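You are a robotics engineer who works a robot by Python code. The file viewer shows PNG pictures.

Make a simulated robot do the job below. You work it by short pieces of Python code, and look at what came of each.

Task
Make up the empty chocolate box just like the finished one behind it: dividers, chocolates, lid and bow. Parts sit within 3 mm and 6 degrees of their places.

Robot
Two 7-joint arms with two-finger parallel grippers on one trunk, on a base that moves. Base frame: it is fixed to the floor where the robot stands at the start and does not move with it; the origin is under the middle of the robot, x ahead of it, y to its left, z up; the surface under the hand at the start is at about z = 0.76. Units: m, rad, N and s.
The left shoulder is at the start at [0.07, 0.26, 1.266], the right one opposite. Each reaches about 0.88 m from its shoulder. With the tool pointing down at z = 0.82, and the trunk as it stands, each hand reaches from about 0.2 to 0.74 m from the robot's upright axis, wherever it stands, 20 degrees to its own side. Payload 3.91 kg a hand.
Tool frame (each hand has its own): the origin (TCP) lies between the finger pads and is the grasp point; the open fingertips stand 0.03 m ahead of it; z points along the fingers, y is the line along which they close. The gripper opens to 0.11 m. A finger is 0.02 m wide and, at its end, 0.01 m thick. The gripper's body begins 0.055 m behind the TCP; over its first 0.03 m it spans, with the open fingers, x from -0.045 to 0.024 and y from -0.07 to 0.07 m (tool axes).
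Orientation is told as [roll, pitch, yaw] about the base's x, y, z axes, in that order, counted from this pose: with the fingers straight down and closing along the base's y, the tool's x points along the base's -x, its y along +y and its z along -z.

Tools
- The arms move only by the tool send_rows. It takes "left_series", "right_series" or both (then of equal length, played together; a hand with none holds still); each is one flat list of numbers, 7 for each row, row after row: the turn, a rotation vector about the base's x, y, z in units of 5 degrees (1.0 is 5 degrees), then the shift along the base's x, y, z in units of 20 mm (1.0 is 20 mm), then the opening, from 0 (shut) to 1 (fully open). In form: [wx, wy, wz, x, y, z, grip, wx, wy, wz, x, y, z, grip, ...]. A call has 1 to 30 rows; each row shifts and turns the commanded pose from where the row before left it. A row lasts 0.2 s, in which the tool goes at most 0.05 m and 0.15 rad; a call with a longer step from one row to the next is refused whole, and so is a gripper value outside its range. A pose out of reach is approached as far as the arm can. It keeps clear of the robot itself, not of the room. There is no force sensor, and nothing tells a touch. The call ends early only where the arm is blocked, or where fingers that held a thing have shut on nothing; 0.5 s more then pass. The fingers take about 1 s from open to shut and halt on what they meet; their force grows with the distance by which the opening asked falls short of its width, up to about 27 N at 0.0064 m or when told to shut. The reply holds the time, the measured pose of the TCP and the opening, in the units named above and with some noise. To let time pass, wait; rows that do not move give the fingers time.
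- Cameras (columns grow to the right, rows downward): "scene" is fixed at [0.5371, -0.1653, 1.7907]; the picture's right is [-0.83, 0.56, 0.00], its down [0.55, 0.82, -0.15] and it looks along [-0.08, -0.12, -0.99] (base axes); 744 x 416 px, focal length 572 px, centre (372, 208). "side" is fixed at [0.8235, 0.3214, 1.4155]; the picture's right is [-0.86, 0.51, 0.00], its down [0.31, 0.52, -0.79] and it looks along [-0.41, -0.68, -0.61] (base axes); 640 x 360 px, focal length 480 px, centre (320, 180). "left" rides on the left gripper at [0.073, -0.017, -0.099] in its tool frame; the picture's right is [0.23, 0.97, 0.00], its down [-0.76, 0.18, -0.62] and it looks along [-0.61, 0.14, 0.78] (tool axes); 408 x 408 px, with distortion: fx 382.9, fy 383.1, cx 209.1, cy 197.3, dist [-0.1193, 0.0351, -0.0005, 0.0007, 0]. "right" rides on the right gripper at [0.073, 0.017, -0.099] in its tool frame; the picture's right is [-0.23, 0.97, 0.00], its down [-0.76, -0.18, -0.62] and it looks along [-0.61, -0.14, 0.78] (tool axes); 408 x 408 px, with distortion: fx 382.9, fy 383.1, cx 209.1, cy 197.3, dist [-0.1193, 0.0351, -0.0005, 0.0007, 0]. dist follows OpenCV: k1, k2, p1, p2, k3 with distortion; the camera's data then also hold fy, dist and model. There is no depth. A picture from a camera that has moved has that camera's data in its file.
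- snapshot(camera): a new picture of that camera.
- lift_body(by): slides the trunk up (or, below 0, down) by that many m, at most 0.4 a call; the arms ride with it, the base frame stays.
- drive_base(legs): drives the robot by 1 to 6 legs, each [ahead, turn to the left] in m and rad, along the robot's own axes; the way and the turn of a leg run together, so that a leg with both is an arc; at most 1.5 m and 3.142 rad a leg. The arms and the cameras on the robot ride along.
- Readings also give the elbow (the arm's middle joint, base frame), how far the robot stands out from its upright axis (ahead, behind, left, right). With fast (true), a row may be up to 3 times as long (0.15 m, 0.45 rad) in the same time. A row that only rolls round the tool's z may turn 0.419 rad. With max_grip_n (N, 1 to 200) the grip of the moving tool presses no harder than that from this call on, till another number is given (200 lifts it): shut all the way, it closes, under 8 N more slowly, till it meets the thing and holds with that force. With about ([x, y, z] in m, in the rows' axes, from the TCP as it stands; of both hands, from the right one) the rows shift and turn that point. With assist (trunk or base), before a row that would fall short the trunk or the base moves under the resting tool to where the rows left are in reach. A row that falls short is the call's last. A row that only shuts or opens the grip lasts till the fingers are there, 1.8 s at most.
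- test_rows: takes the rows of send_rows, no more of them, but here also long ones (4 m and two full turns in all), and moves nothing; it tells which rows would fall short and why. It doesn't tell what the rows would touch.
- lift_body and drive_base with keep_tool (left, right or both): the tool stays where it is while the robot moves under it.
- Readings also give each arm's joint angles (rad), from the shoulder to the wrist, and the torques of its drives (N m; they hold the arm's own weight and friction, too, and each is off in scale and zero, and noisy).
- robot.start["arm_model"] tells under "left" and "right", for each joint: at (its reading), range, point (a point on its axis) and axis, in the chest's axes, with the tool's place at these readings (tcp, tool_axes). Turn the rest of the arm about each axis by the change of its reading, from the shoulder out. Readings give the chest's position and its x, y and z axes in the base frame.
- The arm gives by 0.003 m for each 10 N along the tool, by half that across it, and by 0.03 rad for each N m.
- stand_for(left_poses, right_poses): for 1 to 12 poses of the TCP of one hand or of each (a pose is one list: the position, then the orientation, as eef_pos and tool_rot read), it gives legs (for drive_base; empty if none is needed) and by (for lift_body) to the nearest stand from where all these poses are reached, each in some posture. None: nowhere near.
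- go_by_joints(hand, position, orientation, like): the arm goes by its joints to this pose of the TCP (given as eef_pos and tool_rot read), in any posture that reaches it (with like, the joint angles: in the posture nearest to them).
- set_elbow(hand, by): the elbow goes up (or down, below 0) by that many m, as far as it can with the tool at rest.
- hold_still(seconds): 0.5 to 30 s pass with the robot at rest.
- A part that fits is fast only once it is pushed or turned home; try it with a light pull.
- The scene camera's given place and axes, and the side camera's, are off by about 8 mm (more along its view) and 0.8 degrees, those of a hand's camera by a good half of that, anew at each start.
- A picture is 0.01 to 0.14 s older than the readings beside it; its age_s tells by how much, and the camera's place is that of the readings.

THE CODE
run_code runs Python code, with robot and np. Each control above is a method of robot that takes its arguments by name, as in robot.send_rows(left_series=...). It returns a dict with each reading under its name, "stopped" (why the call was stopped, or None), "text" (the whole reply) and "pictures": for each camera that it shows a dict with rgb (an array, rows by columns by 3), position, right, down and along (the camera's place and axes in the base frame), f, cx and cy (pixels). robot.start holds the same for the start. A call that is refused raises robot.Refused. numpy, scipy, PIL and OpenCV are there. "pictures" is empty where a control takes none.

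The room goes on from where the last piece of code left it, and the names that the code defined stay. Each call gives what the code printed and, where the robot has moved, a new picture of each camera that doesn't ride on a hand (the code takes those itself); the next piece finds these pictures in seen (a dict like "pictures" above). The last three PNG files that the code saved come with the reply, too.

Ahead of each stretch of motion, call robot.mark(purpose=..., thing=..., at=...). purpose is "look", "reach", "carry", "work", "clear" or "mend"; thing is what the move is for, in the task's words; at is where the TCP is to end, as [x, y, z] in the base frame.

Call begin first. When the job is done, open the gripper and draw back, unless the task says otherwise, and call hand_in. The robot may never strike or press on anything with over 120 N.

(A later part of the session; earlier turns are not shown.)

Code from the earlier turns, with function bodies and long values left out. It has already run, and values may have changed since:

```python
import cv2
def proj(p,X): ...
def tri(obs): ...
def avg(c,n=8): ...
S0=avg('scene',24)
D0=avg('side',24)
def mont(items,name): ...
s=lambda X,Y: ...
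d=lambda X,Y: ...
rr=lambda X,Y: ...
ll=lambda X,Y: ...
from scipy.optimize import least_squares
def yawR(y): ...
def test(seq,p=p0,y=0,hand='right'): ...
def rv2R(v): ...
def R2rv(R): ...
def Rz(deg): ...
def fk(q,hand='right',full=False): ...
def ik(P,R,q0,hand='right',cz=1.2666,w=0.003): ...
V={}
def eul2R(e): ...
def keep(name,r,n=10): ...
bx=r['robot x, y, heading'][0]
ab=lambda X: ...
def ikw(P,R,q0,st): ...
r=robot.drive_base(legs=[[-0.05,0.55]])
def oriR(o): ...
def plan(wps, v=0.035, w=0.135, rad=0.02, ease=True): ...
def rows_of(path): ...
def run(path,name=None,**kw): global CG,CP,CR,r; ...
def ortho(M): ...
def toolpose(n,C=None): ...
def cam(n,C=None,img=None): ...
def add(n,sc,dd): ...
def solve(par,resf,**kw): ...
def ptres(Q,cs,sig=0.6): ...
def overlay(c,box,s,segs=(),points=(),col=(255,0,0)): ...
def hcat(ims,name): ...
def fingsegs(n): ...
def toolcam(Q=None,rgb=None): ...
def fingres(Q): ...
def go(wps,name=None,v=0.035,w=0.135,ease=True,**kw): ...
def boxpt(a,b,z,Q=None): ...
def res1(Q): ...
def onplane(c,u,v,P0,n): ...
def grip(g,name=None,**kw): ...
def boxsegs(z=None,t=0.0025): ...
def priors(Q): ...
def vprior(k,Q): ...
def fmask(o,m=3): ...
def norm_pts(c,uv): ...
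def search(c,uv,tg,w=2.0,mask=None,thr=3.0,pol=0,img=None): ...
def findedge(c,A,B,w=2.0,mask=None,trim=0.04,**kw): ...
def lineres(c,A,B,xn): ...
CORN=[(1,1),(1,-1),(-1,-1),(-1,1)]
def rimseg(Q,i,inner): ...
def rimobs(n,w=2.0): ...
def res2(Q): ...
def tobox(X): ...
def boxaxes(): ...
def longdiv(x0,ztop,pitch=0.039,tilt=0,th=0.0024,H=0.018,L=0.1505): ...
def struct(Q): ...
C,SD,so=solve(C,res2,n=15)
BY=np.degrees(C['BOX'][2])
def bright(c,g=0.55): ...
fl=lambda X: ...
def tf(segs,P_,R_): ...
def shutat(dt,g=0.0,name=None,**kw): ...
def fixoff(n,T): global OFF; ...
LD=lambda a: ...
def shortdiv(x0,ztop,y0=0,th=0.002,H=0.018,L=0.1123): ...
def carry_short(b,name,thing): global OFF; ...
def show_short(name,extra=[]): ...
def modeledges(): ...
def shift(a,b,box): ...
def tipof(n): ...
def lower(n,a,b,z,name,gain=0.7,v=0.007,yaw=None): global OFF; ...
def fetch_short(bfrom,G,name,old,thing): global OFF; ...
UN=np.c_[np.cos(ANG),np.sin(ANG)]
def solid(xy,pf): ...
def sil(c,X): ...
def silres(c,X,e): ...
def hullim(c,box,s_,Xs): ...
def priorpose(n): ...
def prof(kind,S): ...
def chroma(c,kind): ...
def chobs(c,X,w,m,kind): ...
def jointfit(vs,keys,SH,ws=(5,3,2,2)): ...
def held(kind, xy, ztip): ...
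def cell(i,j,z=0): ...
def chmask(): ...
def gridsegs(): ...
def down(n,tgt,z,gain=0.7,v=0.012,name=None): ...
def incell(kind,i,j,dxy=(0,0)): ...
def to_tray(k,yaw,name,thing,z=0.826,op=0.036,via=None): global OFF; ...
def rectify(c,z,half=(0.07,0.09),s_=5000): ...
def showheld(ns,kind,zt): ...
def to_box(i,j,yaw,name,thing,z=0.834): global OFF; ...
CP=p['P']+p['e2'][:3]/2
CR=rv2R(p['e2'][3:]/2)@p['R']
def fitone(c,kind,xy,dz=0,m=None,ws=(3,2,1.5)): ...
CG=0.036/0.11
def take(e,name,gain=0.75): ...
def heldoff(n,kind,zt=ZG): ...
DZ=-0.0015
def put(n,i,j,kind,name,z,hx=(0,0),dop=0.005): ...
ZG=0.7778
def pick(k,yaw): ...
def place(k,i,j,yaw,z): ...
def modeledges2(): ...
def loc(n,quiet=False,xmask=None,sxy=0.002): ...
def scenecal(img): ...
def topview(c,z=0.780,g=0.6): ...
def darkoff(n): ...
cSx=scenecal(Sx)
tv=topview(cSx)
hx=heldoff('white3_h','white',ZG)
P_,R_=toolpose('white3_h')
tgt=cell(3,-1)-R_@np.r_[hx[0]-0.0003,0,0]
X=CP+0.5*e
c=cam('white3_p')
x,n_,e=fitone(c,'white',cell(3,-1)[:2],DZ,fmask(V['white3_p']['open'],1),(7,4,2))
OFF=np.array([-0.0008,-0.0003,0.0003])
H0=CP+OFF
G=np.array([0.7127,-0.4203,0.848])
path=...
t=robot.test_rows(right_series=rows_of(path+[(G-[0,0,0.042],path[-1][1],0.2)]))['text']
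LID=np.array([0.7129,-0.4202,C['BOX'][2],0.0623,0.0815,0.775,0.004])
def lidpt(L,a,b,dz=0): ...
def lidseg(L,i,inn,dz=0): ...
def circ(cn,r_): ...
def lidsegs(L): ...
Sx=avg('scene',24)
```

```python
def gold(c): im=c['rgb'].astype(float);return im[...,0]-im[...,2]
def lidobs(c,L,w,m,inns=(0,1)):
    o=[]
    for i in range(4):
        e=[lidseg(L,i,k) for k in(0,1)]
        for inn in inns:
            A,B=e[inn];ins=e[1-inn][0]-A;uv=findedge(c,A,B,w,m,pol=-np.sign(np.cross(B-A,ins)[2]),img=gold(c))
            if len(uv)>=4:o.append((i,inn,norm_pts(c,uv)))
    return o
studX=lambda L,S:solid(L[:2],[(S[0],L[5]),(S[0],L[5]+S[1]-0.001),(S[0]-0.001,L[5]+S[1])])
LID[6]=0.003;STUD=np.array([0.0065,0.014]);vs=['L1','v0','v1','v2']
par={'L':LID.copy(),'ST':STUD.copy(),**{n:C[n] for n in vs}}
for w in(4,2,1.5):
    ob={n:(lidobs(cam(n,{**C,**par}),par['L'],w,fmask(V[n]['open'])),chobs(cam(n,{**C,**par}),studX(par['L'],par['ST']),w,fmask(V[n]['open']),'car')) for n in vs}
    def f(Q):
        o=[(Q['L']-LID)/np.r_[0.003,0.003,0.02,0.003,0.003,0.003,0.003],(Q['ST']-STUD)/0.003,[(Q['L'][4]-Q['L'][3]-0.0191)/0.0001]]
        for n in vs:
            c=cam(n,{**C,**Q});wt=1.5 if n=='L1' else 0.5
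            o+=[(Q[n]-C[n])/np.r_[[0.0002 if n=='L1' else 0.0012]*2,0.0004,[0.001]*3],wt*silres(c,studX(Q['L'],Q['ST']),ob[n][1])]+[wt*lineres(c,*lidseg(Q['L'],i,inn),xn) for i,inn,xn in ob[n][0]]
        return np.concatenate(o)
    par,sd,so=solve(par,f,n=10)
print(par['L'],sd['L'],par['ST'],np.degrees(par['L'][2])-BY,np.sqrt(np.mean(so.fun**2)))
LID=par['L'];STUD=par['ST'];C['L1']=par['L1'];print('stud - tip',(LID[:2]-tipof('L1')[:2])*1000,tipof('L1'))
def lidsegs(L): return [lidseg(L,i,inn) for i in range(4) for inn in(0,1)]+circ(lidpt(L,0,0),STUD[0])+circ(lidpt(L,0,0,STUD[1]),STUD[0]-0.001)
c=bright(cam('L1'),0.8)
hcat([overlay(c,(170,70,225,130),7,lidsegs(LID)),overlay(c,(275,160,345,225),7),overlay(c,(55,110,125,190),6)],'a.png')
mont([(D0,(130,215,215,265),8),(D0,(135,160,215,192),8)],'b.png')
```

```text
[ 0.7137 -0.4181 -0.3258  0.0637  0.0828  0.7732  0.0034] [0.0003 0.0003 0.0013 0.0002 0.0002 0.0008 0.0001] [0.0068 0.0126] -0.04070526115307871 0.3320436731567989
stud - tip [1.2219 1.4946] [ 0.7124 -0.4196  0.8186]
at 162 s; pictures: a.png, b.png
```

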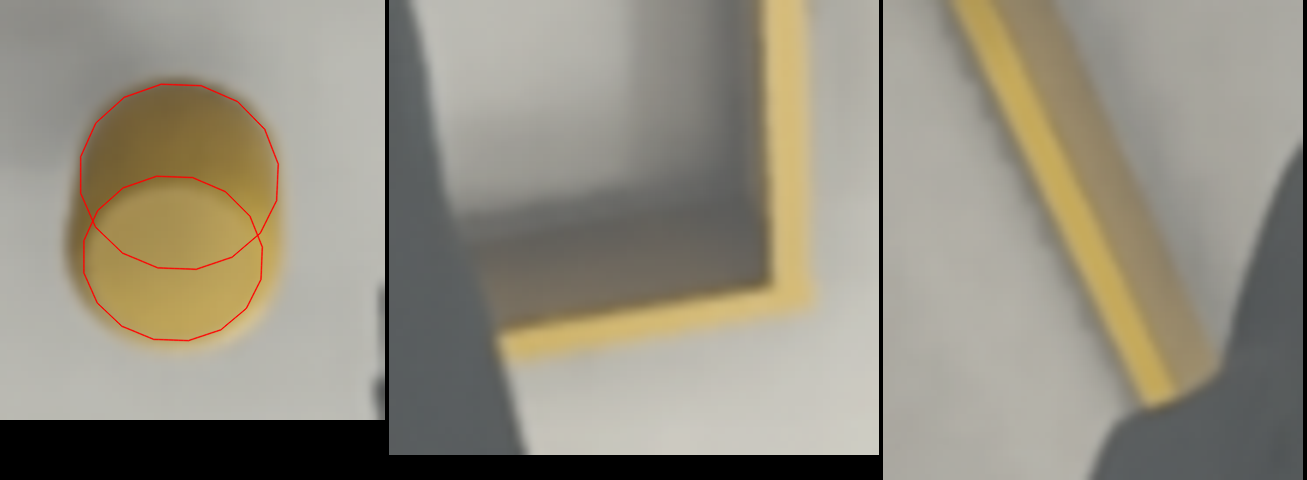

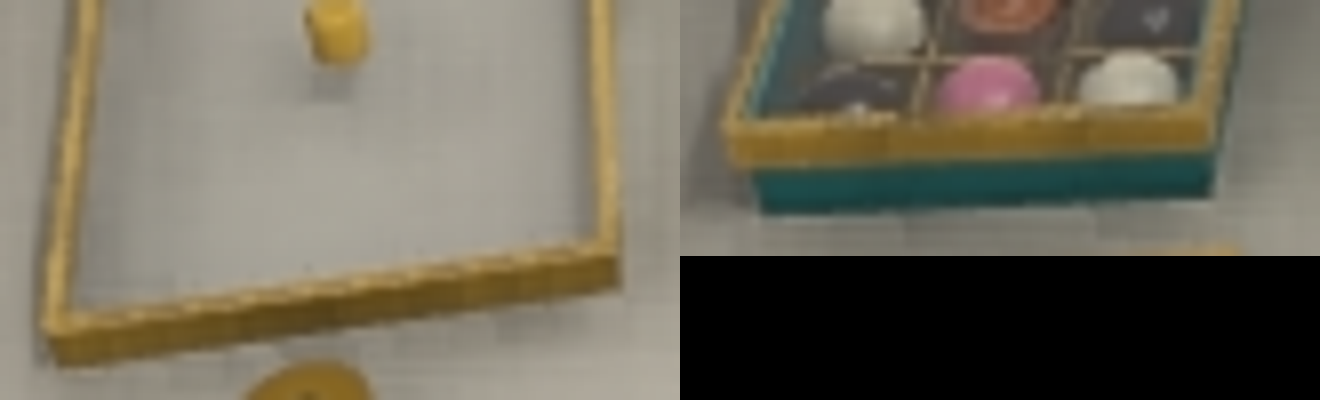

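```python
e=LID[:2]-tipof('L1')[:2];X=CP+0.8*np.r_[e,0]
run(plan([(X-[0,0,0.012],None,None),(np.r_[X[:2],0.8058],None,None)],v=0.016),'L2');priorpose('L2')
def lidfit(n,L0=None,ws=(4,2,1.5),sz=0.002):
    # lid pose in a level frame under the tool: a along -tool y, b along -tool x, z up from the fingertips
    tc=toolcam(rgb=V[n]['rgb']);M=np.array([[0,-1,0],[-1,0,0],[0,0,-1.]]);c=dict(tc)
    c['position']=M@(tc['position']-[0,0,0.03])
    for k in('right','down','along'):c[k]=M@tc[k]
    x0=np.array([0,0,0,-0.002,0,0]) if L0 is None else L0;x=x0.copy();m=fmask(V[n]['open'],2)
    def cl(x):
        Rt=rv2R([x[4],x[5],0]).T;c2=dict(c)
        for k in('position','right','down','along'):c2[k]=Rt@c[k]
        L=LID.copy();L[:3]=x[:3];L[5]=x[3];return c2,L
    for w in ws:
        c2,L=cl(x);eo=lidobs(c2,L,w,m);se=chobs(c2,studX(L,STUD),w,m,'car')
        def f(x):
            c2,L=cl(x);return np.concatenate([(x-x0)/[0.003,0.003,0.03,sz,0.004,0.004],silres(c2,studX(L,STUD),se)*2]+[2*lineres(c2,*lidseg(L,i,inn),xn) for i,inn,xn in eo])
        so=least_squares(f,x,x_scale=0.001,loss='cauchy');x=so.x
    print(n,'lid in hand a,b,yaw,z,tilts',np.round(x*1000,1),[(i,inn,len(xn)) for i,inn,xn in eo],len(se),round(float(np.median(np.abs(so.fun[6:]))/2),2))
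    c2,L=cl(x);return x,overlay(bright(c2,0.8),(0,0,408,300),2.5,lidsegs(L))
x,im=lidfit('L2');hcat([im],'a.png')
```

```text
t=163.6 n=4 pos=[ 0.7129 -0.419   0.8055] err=[-1.6 -0.2 -0.3] rot=[-0.3 -0.9  1.2] open=0.0266 elb_b=-0.27 q=[ 0.78  1.3  -1.23  1.08 -1.09  0.02  0.64] cz=1.2664
   tq=[15.2, 17.14, 4.06, -1.05, 0.11, 0.16, 0.01]
L2 lid in hand a,b,yaw,z,tilts [-0.7  0.9 -0.5 -2.5 -0.1 -1. ] [(0, 0, 16), (0, 1, 16), (2, 0, 29), (2, 1, 30)] 35 0.26
at 164 s; pictures: scene, side, a.png
```

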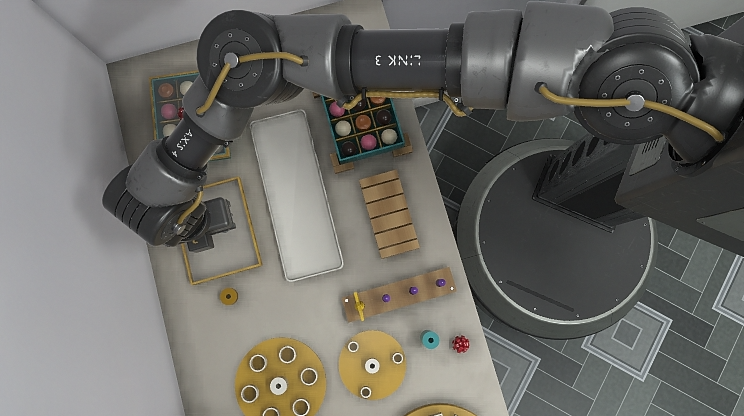

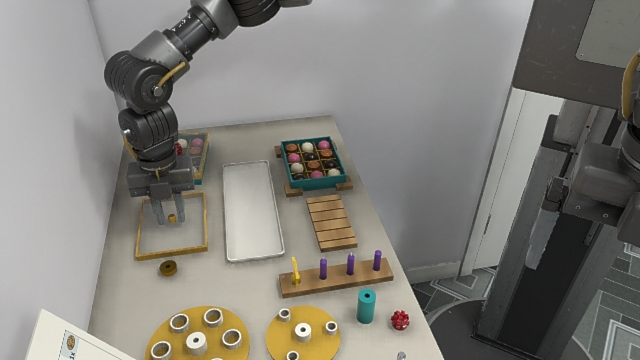

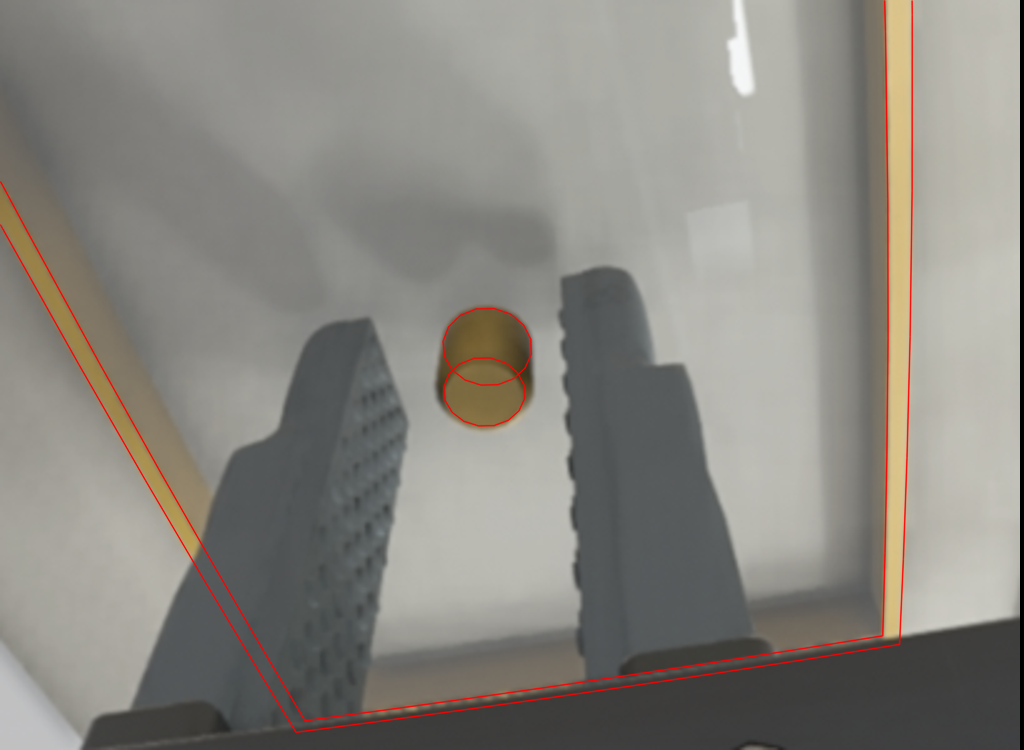

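```python
shutat([-0.0006,0.0005,0.0008],0,'L3',max_grip_n=200)
x3,_=lidfit('L3');assert 0.009<r['right_opening']<0.0145
OFF=np.array([-0.0011,-0.0001,0.0002]);H0=CP+OFF;T=boxpt(0,0,0.843)
robot.mark(purpose='carry',thing='lid',at=fl(boxpt(0,0,0.825)))
run(plan([(CP+[0,0,0.02],None,None)],v=0.012),'L4');x4,im=lidfit('L4',x3);hcat([im],'a.png')
```

```text
t=164.3 n=2 pos=[ 0.7121 -0.4187  0.8053] err=[-2.1 -0.6  0.3] rot=[-0.3 -0.9  1.2] open=0.0127 elb_b=-0.26 q=[ 0.77  1.3  -1.23  1.09 -1.09  0.02  0.64] cz=1.2664
   tq=[16.17, 16.84, 4.18, -1.78, -0.04, 0.22, -0.03]
L3 lid in hand a,b,yaw,z,tilts [ 0.2  0.5 -1.1 -2.2  0.8 -1.7] [(0, 0, 19), (0, 1, 20), (2, 0, 29), (2, 1, 30)] 11 0.23
t=165.3 n=3 pos=[ 0.7111 -0.4198  0.8251] err=[-3.1 -1.7  0.1] rot=[-0.3 -0.9  1.2] open=0.0127 elb_b=-0.27 q=[ 0.8   1.33 -1.22  1.14 -1.13  0.01  0.66] cz=1.2664
   tq=[16.45, 16.32, 4.42, -1.59, -0.07, 0.18, -0.03]
L4 lid in hand a,b,yaw,z,tilts [ 0.2  0.6 -1.4 -2.2  0.8 -2.4] [(0, 0, 19), (0, 1, 20), (2, 0, 29), (2, 1, 30)] 12 0.3
at 165 s; pictures: scene, side, a.png
```

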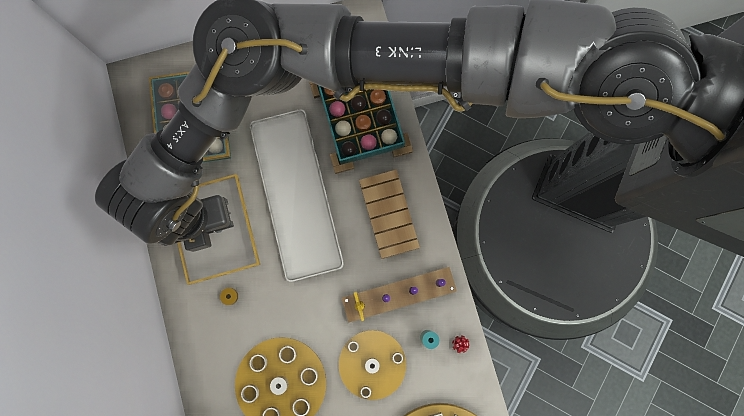

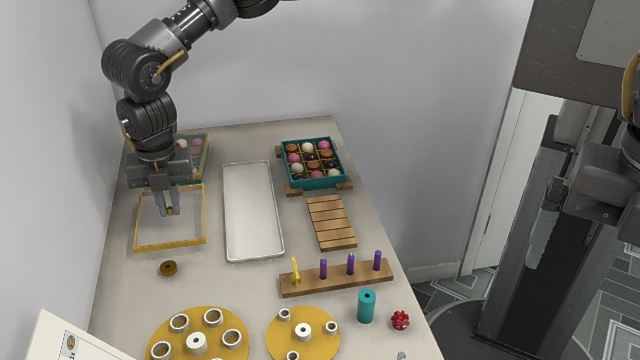

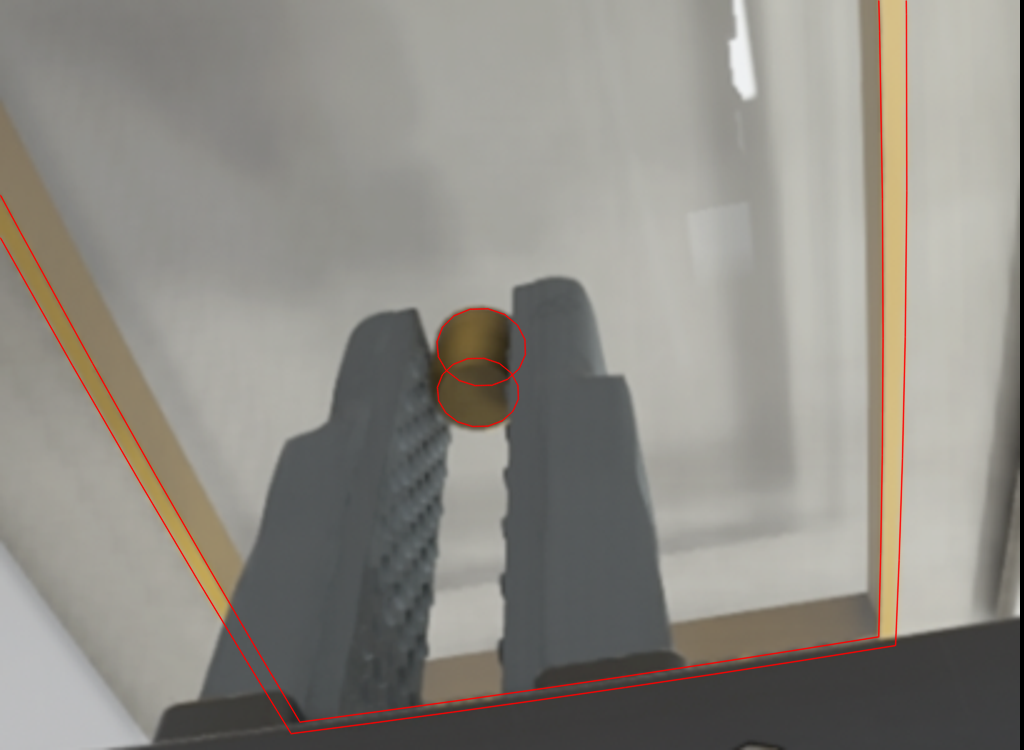

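```python
H0=CP+OFF;T=boxpt(-0.0002,-0.0006,0.843)
go([(H0+[-0.003,0,0.02],None,None),(H0+[-0.03,0.002,0.04],None,None),(T+[0.025,0.002,0.02],None,None),(T+[0,0,0.008],None,None),(T,None,None)],'L5',v=0.028)
x5,_=lidfit('L5',x4);loc('L5')
hcat([overlay(bright(cam('L5'),0.8),(0,0,408,300),3,gridsegs())],'a.png')
S5=avg('scene',16);D5=avg('side',16);mont([(D5,(270,110,360,200),8),(S5,(300,50,420,180),5.5)],'b.png')
```

```text
t=168.7 n=15 pos=[ 0.379  -0.4507  0.8425] err=[-3.8 -1.4 -0.3] rot=[-0.3 -0.9  1.2] open=0.0127 elb_b=-0.39 q=[ 0.56  1.86 -1.97  2.2  -0.18 -0.37  0.83] cz=1.2671
   tq=[-2.25, 17.94, 0.31, 1.15, -0.06, 0.2, 0.12]
L5 lid in hand a,b,yaw,z,tilts [ 0.2  0.3 -1.1 -2.2  2.4 -2.9] [(0, 0, 19), (0, 1, 20), (2, 0, 29), (2, 1, 30)] 9 0.17
L5 tip in box [ -0.3  -1.8 812.8] yaw rel 90.08 true-cmd [-1.6 -1.2  0.   0.  -1.1  1.4] inliers 277 / 331
at 169 s; pictures: scene, side, a.png, b.png
```

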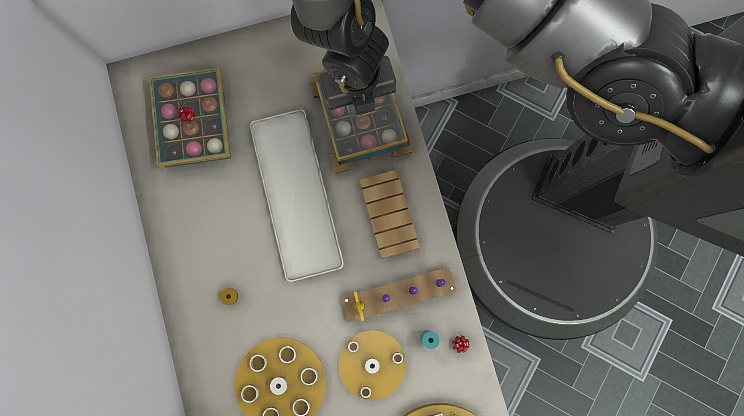

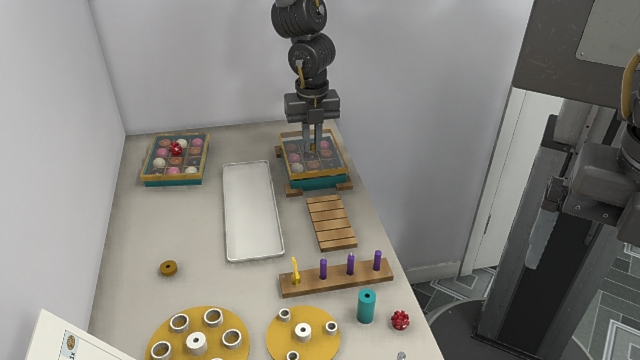

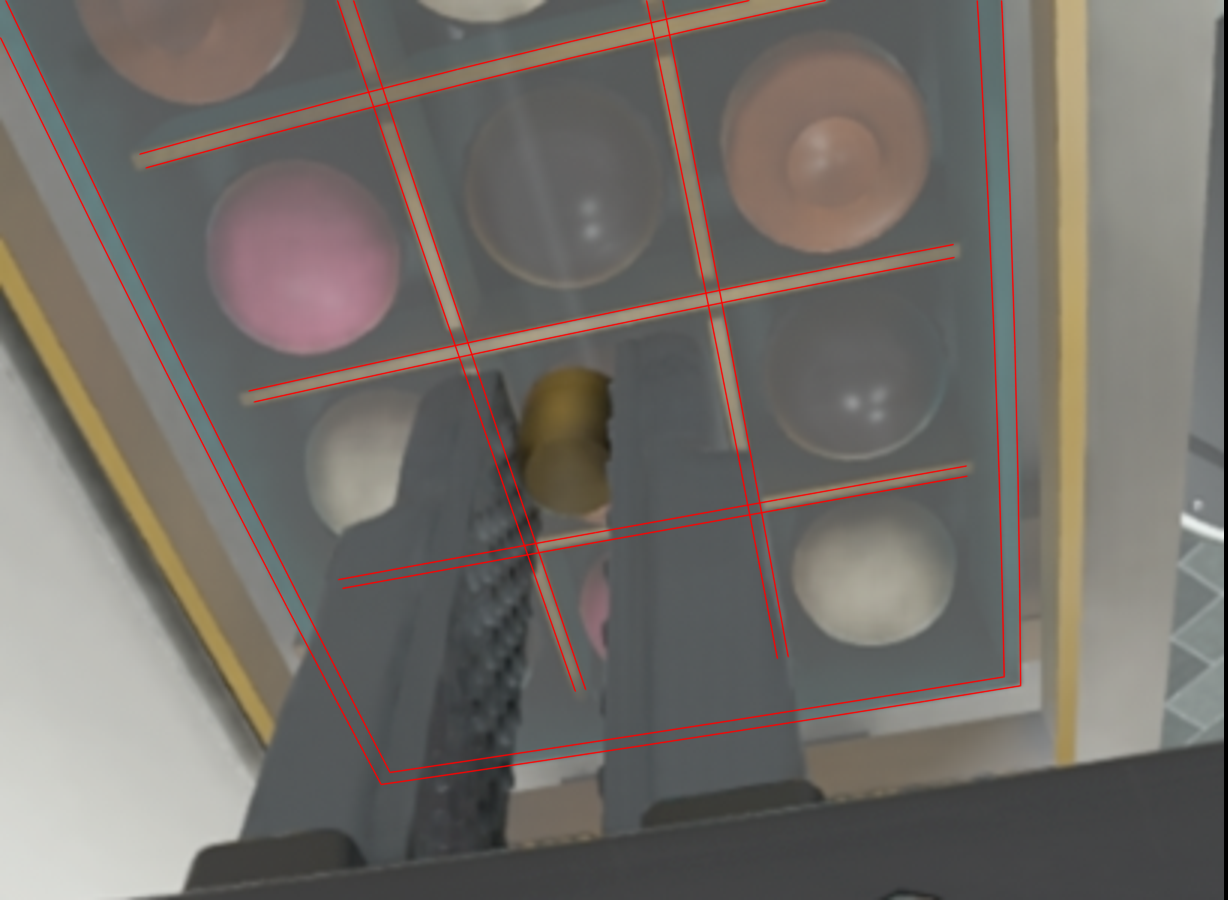

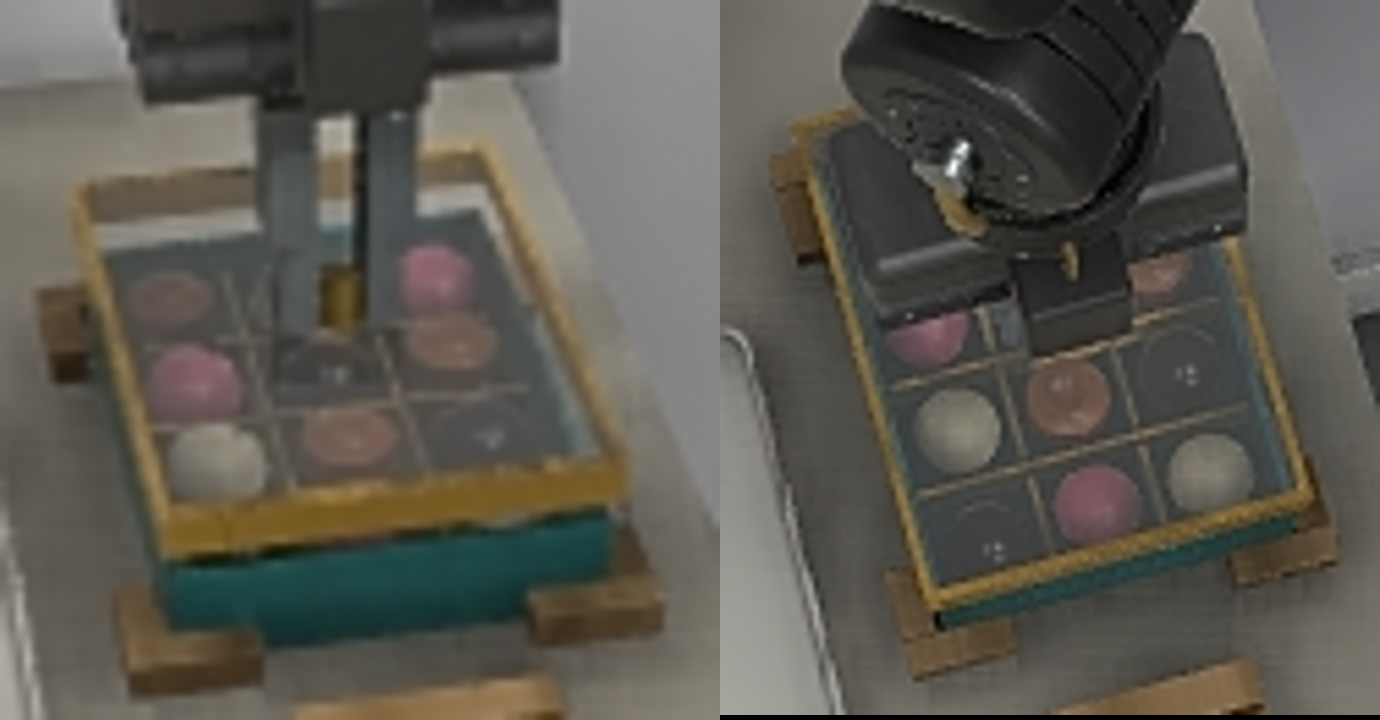

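```python
tgt=boxpt(-0.0002,-0.0005,0);e=tgt-tipof('L5');e[2]=0
run(plan([(CP+0.55*e-[0,0,0.0035],None,None)],v=0.003,ease=False),'L6');x6,_=lidfit('L6',x5);loc('L6')
```

```text
t=169.6 n=2 pos=[ 0.3806 -0.4498  0.8398] err=[-2.5 -1.2  0.5] rot=[ 0.6 -1.3  1.2] open=0.0127 elb_b=-0.39 q=[ 0.56  1.86 -1.98  2.19 -0.18 -0.37  0.83] cz=1.2671
   tq=[-2.25, 16.73, -0.21, 0.86, 0.1, 0.17, 0.01]
L6 lid in hand a,b,yaw,z,tilts [ 0.1  0.3 -0.9 -2.2  2.5 -4.7] [(0, 0, 19), (0, 1, 20), (2, 0, 29), (2, 1, 30)] 7 0.15
L6 tip in box [  0.3  -1.5 809.8] yaw rel 90.07 true-cmd [-1.3 -1.8  0.5  0.6 -2.1  1.3] inliers 223 / 282
at 170 s; pictures: scene, side
```

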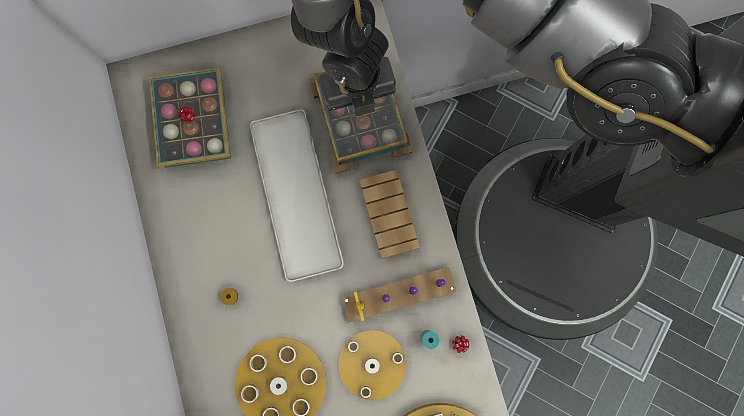

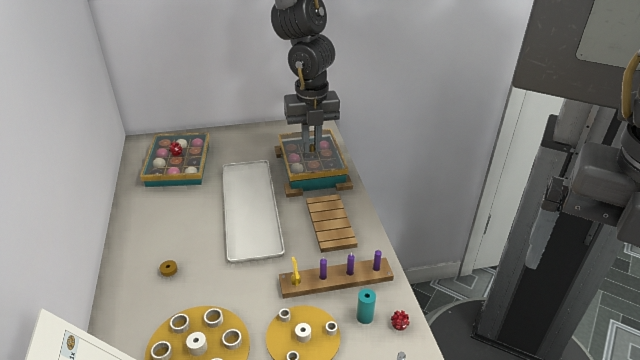

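```python
tgt=boxpt(-0.0001,-0.0004,0);e=tgt-tipof('L6');e[2]=0;X=CP+0.85*e
run([(X-[0,0,0.0008],CR.copy(),CG),(X-[0,0,0.0025],CR.copy(),CG),(X-[0,0,0.0045],CR.copy(),CG),(X-[0,0,0.0065],CR.copy(),CG)],'L7');V['L7']['touch']=True
x7,im=lidfit('L7',x5);loc('L7');hcat([im],'a.png')
```

```text
t=170.8 n=4 pos=[ 0.3808 -0.4477  0.833 ] err=[-2.3 -0.1  0.2] rot=[-0.3 -0.9  1.2] open=0.0127 elb_b=-0.39 q=[ 0.56  1.83 -1.99  2.18 -0.16 -0.38  0.83] cz=1.2671
   tq=[-2.05, 17.05, -0.51, 1.06, 0.1, 0.06, 0.05]
L7 lid in hand a,b,yaw,z,tilts [ 0.2  0.3 -0.8 -2.2  2.4 -3.8] [(0, 0, 19), (0, 1, 20), (2, 0, 29), (2, 1, 30)] 7 0.2
L7 tip in box [ -0.    0.3 802.9] yaw rel 90.09 true-cmd [-1.  -1.   0.1 -0.3 -1.2  1.5] inliers 197 / 250
at 171 s; pictures: scene, side, a.png
```

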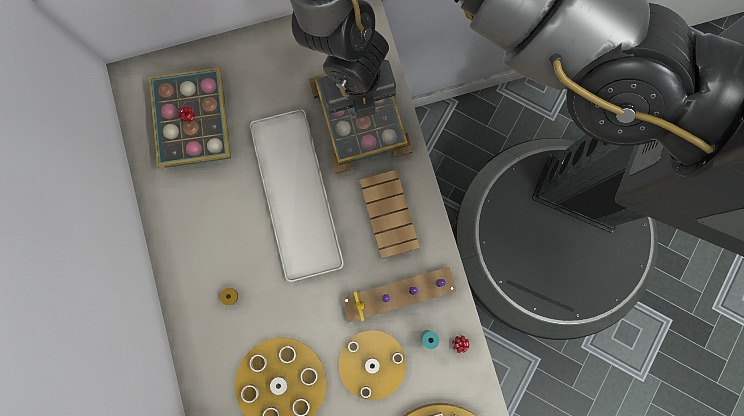

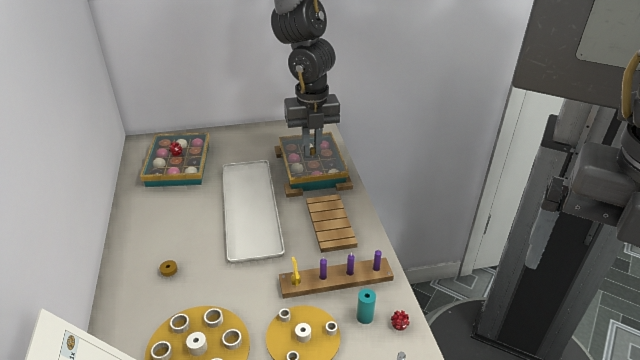

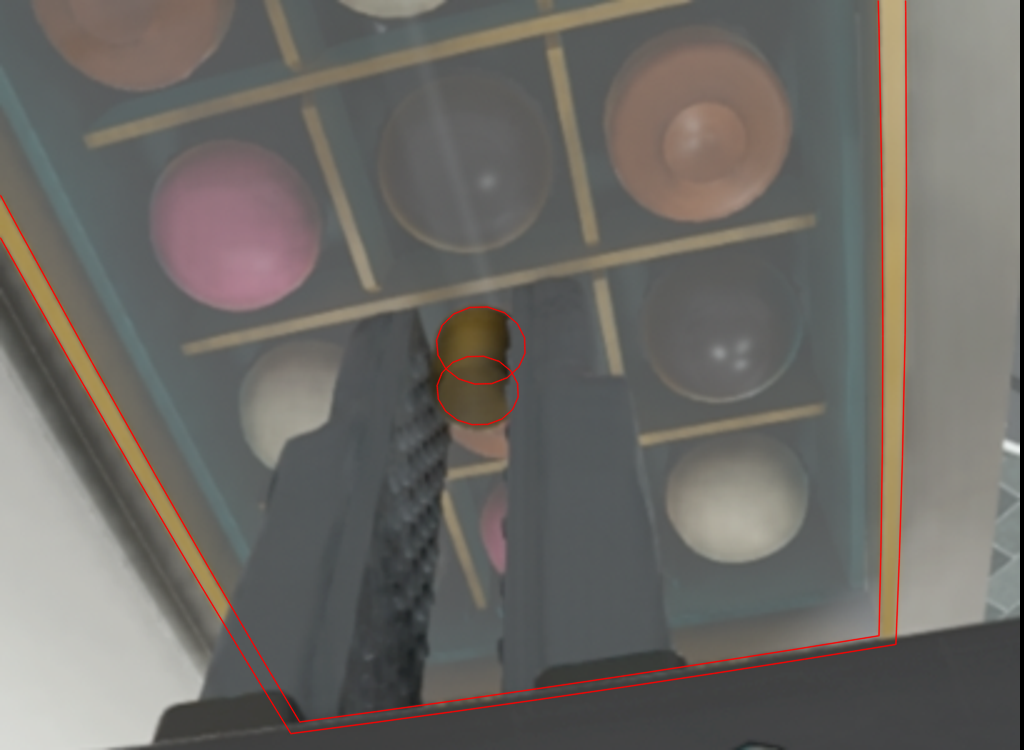

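```python
Ab,Bb=boxaxes();X=CP-0.0003*Bb
robot.mark(purpose='work',thing='lid',at=fl(boxpt(0,0,0.825)))
run([(X-[0,0,dz],CR.copy(),CG) for dz in(0.003,0.006,0.0085,0.0105)],'L8');V['L8']['touch']=True
x8,im=lidfit('L8',x5);loc('L8');hcat([im],'a.png');print('lid top',tipof('L8')[2]+x8[3])
D8=avg('side',16);mont([(D8,(270,120,360,200),8),(D8,(135,125,215,195),8)],'b.png')
```

```text
t=171.9 n=4 pos=[ 0.381  -0.4486  0.8243] err=[-2.  -0.7  2. ] rot=[ 0.6 -1.3  1.2] open=0.0127 elb_b=-0.39 q=[ 0.56  1.8  -2.    2.15 -0.14 -0.38  0.83] cz=1.2672
   tq=[-1.52, 15.57, -0.02, 0.34, -0.19, 0.1, 0.17]
L8 lid in hand a,b,yaw,z,tilts [ 0.2  0.5  0.3 -2.3  2.7 -3.2] [(0, 0, 19), (0, 1, 20), (2, 0, 29), (2, 1, 30)] 8 0.07
L8 tip in box [ -0.3   0.3 794. ] yaw rel 90.08 true-cmd [-1.1 -0.6  1.7  1.7 -1.1  1.5] inliers 207 / 309
lid top 0.7916551701704616
at 172 s; pictures: scene, side, a.png, b.png
```

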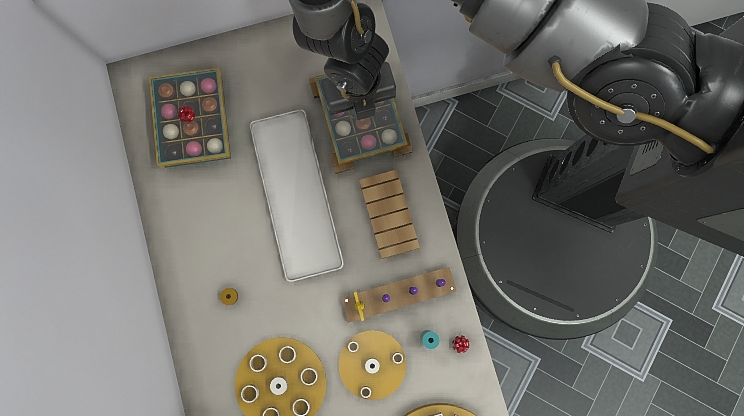

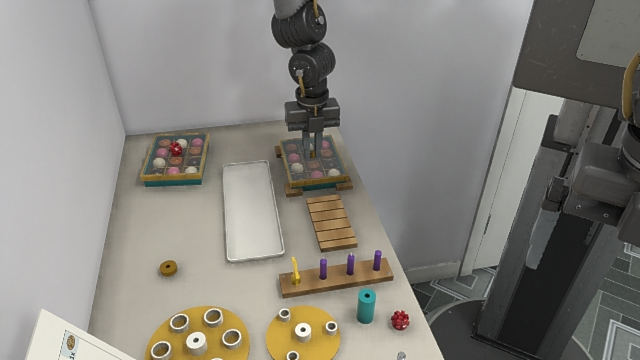

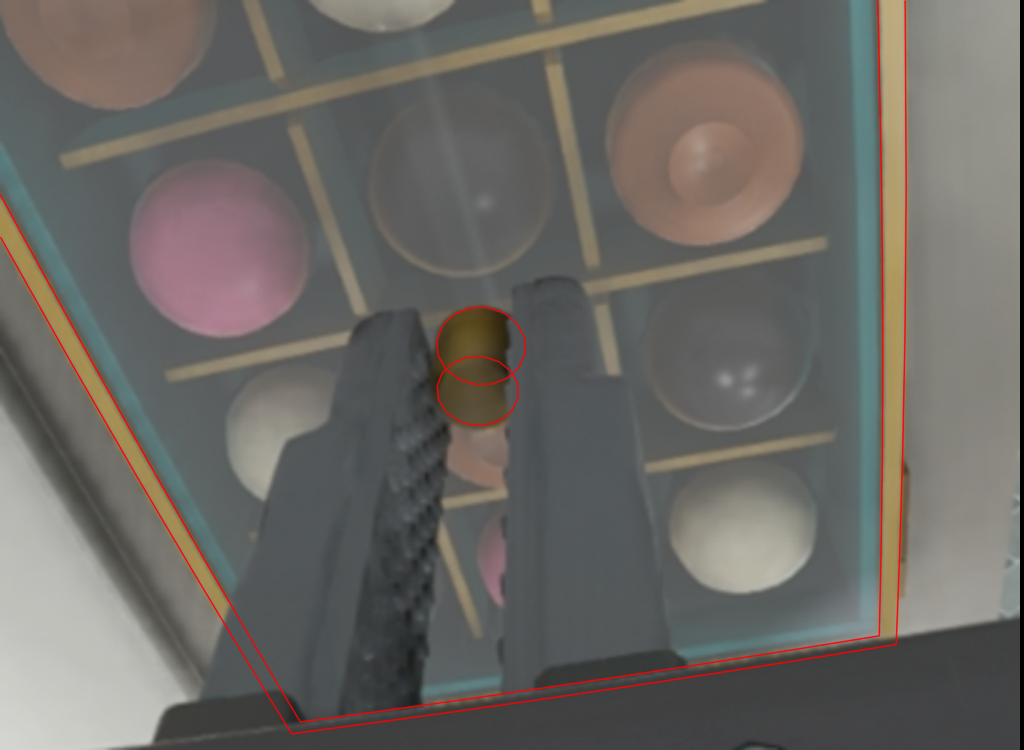

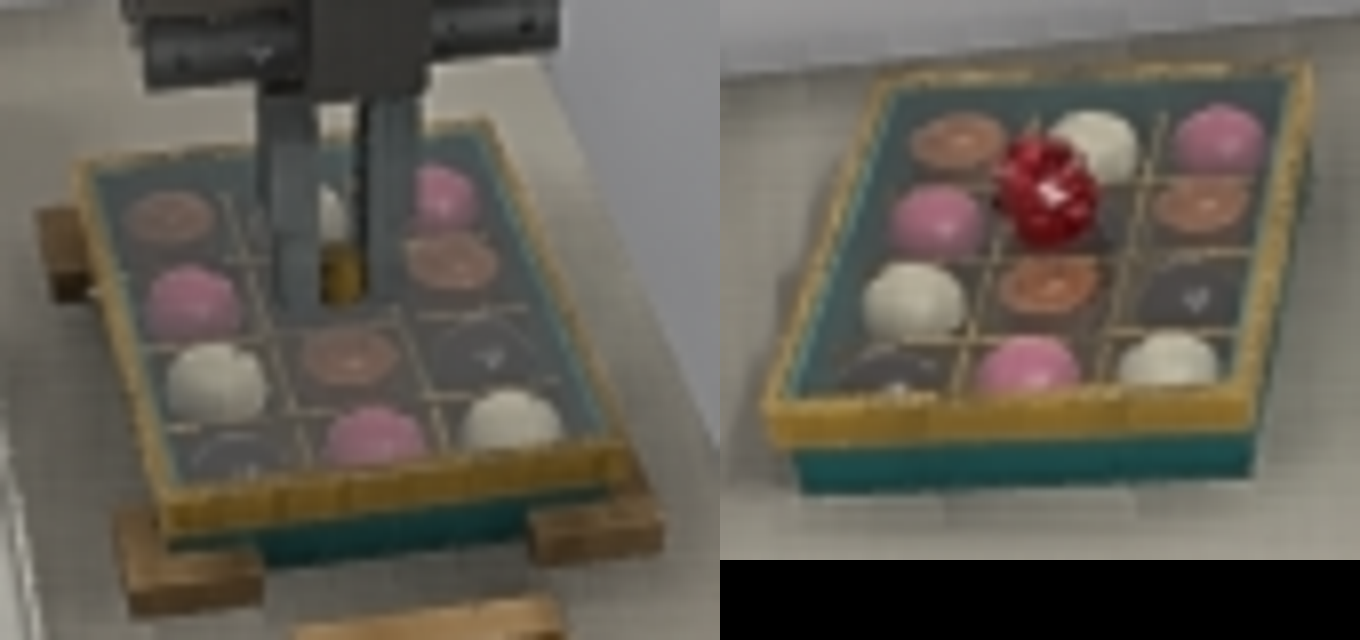

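```python
run([(CP-[0,0,dz],CR.copy(),CG) for dz in(0.002,0.004)],'L9');V['L9']['touch']=True
x9,im=lidfit('L9',x5);loc('L9');print('lid top',tipof('L9')[2]+x9[3])
```

```text
t=172.6 n=2 pos=[ 0.381  -0.4486  0.8238] err=[-2.  -0.7  5.5] rot=[ 0.6 -1.3  1.2] open=0.0127 elb_b=-0.39 q=[ 0.55  1.8  -2.    2.15 -0.14 -0.38  0.83] cz=1.2658
   tq=[-1.73, 14.15, -0.81, 0.82, 0.0, 0.21, 0.09]
L9 lid in hand a,b,yaw,z,tilts [ 0.2  0.4  0.2 -2.3  2.8 -2.3] [(0, 0, 19), (0, 1, 20), (2, 0, 29), (2, 1, 30)] 8 0.09
L9 tip in box [ -0.3   0.3 793.8] yaw rel 90.06 true-cmd [-1.2 -0.7  5.5  2.  -1.5  1.1] inliers 190 / 309
lid top 0.7915215990179558
at 173 s; pictures: scene, side
```

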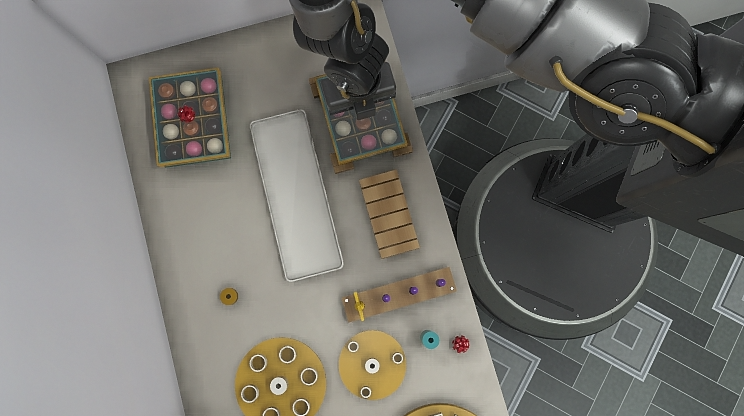

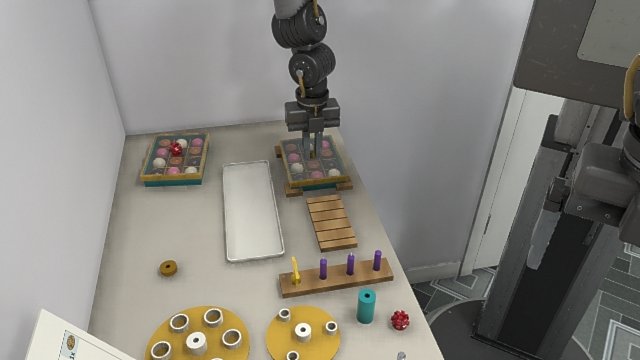

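```python
ZL=CP[2]+0.0055
run([(np.r_[CP[:2],ZL+dz],CR.copy(),CG) for dz in(-0.002,0.001,0.0028)],'L10');V['L10']['touch']=True
def pshift(a,b,box):
    x0,y0,x1,y1=box;g=lambda p:cv2.GaussianBlur(p['rgb'][y0:y1,x0:x1,0].astype(np.float32),(0,0),0.8)
    return cv2.findTransformECC(g(a),g(b),np.eye(2,3,dtype=np.float32),cv2.MOTION_TRANSLATION)[1][:,2]
print('box contents shift in hand picture, px',pshift(V['L9'],V['L10'],(255,85,340,245)),pshift(V['L9'],V['L10'],(20,40,140,160)))
loc('L10')
```

```text
t=173.6 n=3 pos=[ 0.3814 -0.4484  0.8265] err=[-1.6 -0.5 -0.1] rot=[-0.3 -0.9  1.2] open=0.0127 elb_b=-0.39 q=[ 0.55  1.81 -2.    2.16 -0.15 -0.38  0.83] cz=1.266
   tq=[-1.69, 17.35, -0.18, 1.53, 0.01, 0.2, 0.04]
box contents shift in hand picture, px [-0.4968 -3.5465] [ 1.8324 -2.6846]
L10 tip in box [ -0.1  -0.  797.2] yaw rel 90.14 true-cmd [-1.  -1.   0.6 -0.9 -1.2  2.5] inliers 226 / 279
at 174 s; pictures: scene, side
```

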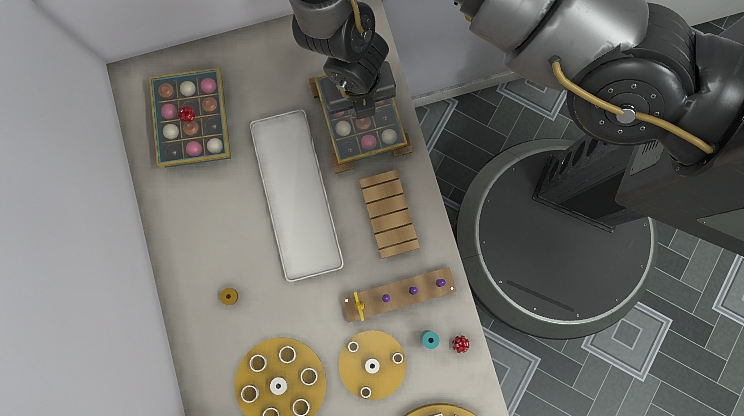

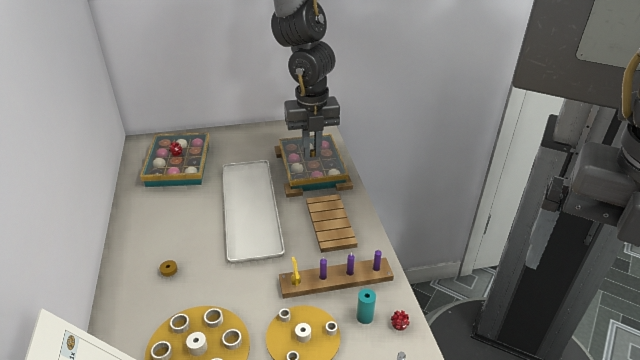

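```python
run([(np.r_[CP[:2],ZL+dz],CR.copy(),CG) for dz in(0.0,-0.003,-0.006,-0.0005)],'L11');V['L11']['touch']=True
print('shift vs first seating, px',pshift(V['L9'],V['L11'],(255,85,340,245)));loc('L11')
robot.mark(purpose='clear',thing='lid',at=fl(boxpt(0,0,0.85)))
grip(0.024,'L12');x12,_=lidfit('L12',x5);loc('L12')
cS=cam('S',img=S0);cD=cam('D')
print(tri([(cS,441+(1200-960)/12,324+242/12),(cD,380+243/12,300+240/12)]))
print('fin',tri([(cS,*s(226,255)[1:]),(cD,*d(223,155)[1:]),(cam('v0'),70+575/8,135+640/8),(cam('v2'),456/3,478/3)]))
print('teal',C['Xteal']);print('candles',[tri([(cS,*s(*a)[1:]),(cD,*d(*b)[1:])])[0] for a,b in[((1025,992),(814,598)),((1136,961),(925,577)),((1246,929),(1034,563))]])
mont([(bright(V['v1'],0.6),(110,105,160,155),12),(bright(V['v2'],0.6),(127,135,177,185),12)],'a.png')
```

```text
t=174.7 n=4 pos=[ 0.3806 -0.448   0.8241] err=[-2.4 -0.1  0.8] rot=[ 0.6 -1.3  1.2] open=0.0127 elb_b=-0.39 q=[ 0.55  1.8  -2.    2.16 -0.14 -0.38  0.83] cz=1.2659
   tq=[-1.78, 16.73, -0.43, 0.66, 0.05, 0.18, 0.02]
shift vs first seating, px [-0.0351 -0.4288]
L11 tip in box [ -0.2   0.3 794. ] yaw rel 90.06 true-cmd [-1.1 -0.7  0.7  0.9 -1.1  1.1] inliers 202 / 311
t=175.5 n=1 pos=[ 0.3808 -0.4482  0.824 ] err=[-2.2 -0.3  0.7] rot=[ 0.6 -1.3  1.2] open=0.0237 elb_b=-0.39 q=[ 0.55  1.8  -2.    2.16 -0.14 -0.38  0.83] cz=1.2661
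   tq=[-1.16, 17.13, -0.4, 1.01, -0.01, 0.18, 0.01]
L12 lid in hand a,b,yaw,z,tilts [-0.   0.5  0.  -2.1  2.4 -2.1] [(0, 0, 16), (0, 1, 17), (2, 0, 28), (2, 1, 30)] 35 0.1
L12 tip in box [  0.    0.3 793.8] yaw rel 90.08 true-cmd [-0.8 -0.8  0.5  1.1 -1.2  1.5] inliers 211 / 314
(array([ 0.4702, -0.0136,  0.7706]), [0.00047932675076865544, 0.00047932675076855586])
fin (array([ 0.6396, -0.6149,  0.8073]), [0.0008530402378656049, 0.0007277730110234131, 0.0005096567691162721, 0.0008298121198386155])
teal [ 0.5099 -0.0538  0.8135]
candles [array([ 0.5313, -0.1519,  0.8157]), array([ 0.4859, -0.1362,  0.8183]), array([ 0.4402, -0.1208,  0.8163])]
at 176 s; pictures: scene, side, a.png
```

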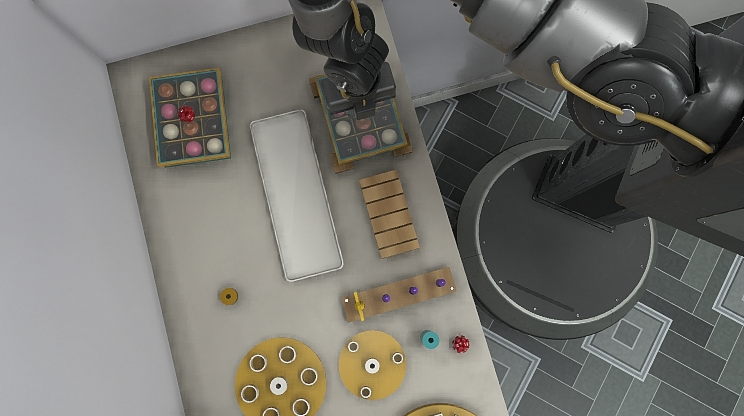

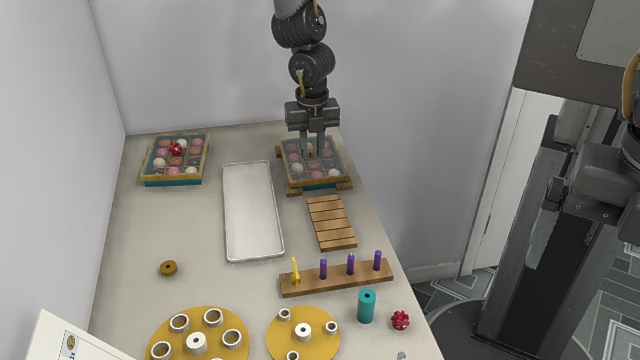

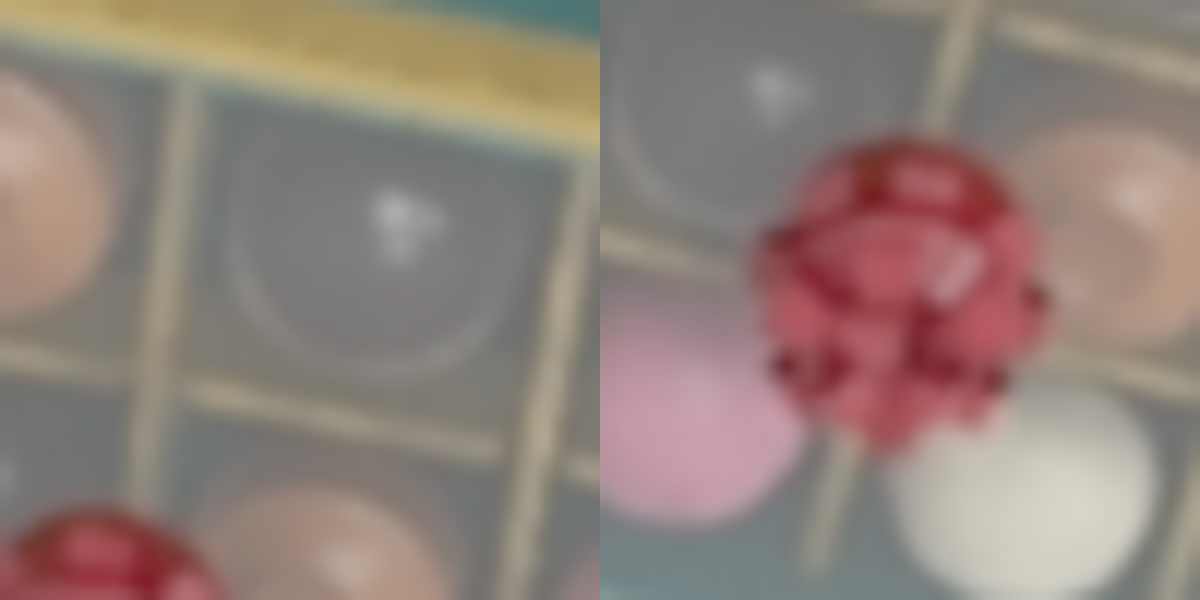

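```python
OFF=np.array([-0.001,-0.0003,0.0003]);H0=CP+OFF;BOW=np.array([0.4702,-0.0136])
robot.mark(purpose='reach',thing='bow',at=[0.4702,-0.0136,0.794])
W=[(H0+[0,0,0.02],None,None),(H0+[0.005,0.02,0.042],None,None),([0.44,-0.20,0.88],BY+122,0.044),([0.462,-0.075,0.88],BY+133,0.044)]
W2=[(np.r_[BOW+[-0.002,-0.012],0.865],BY+135,None),(np.r_[BOW,0.835],None,None),(np.r_[BOW,0.794],None,None)]
mk=lambda W,v:plan([(np.array(a)-OFF,b,c_) for a,b,c_ in W],v=v)
t=robot.test_rows(right_series=rows_of(mk(W+W2,0.035)))['text'];print(t);assert 'every' in t
run(mk(W,0.038),'B1');priorpose('B1')
uv=proj(cam('B1'),np.r_[BOW,0.772])[0];print(uv)
bx=(int(uv[0])-45,int(uv[1])-45,int(uv[0])+45,int(uv[1])+45)
mont([(V['B1'],(0,0,408,300),2),(bright(V['B1'],0.7),bx,7)],'a.png')
```

```text
right hand would fall short: row 8, 9, 10, 11, 12, 13, 14, 15, 16, 17 (row 8: joint 1, 4 at its end (1 is at the shoulder); short by 0.027 m and 0.07 rad; another posture of the arm reaches the last pose; with assist the robot looks for a place from which the rows are in reach)
Traceback (most recent call last):
  File "code84", line 6, in <module>
    t=robot.test_rows(right_series=rows_of(mk(W+W2,0.035)))['text'];print(t);assert 'every' in t
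                                                                                    ^^^^^^^^^^^^
AssertionError
at 176 s; pictures: scene, side
```

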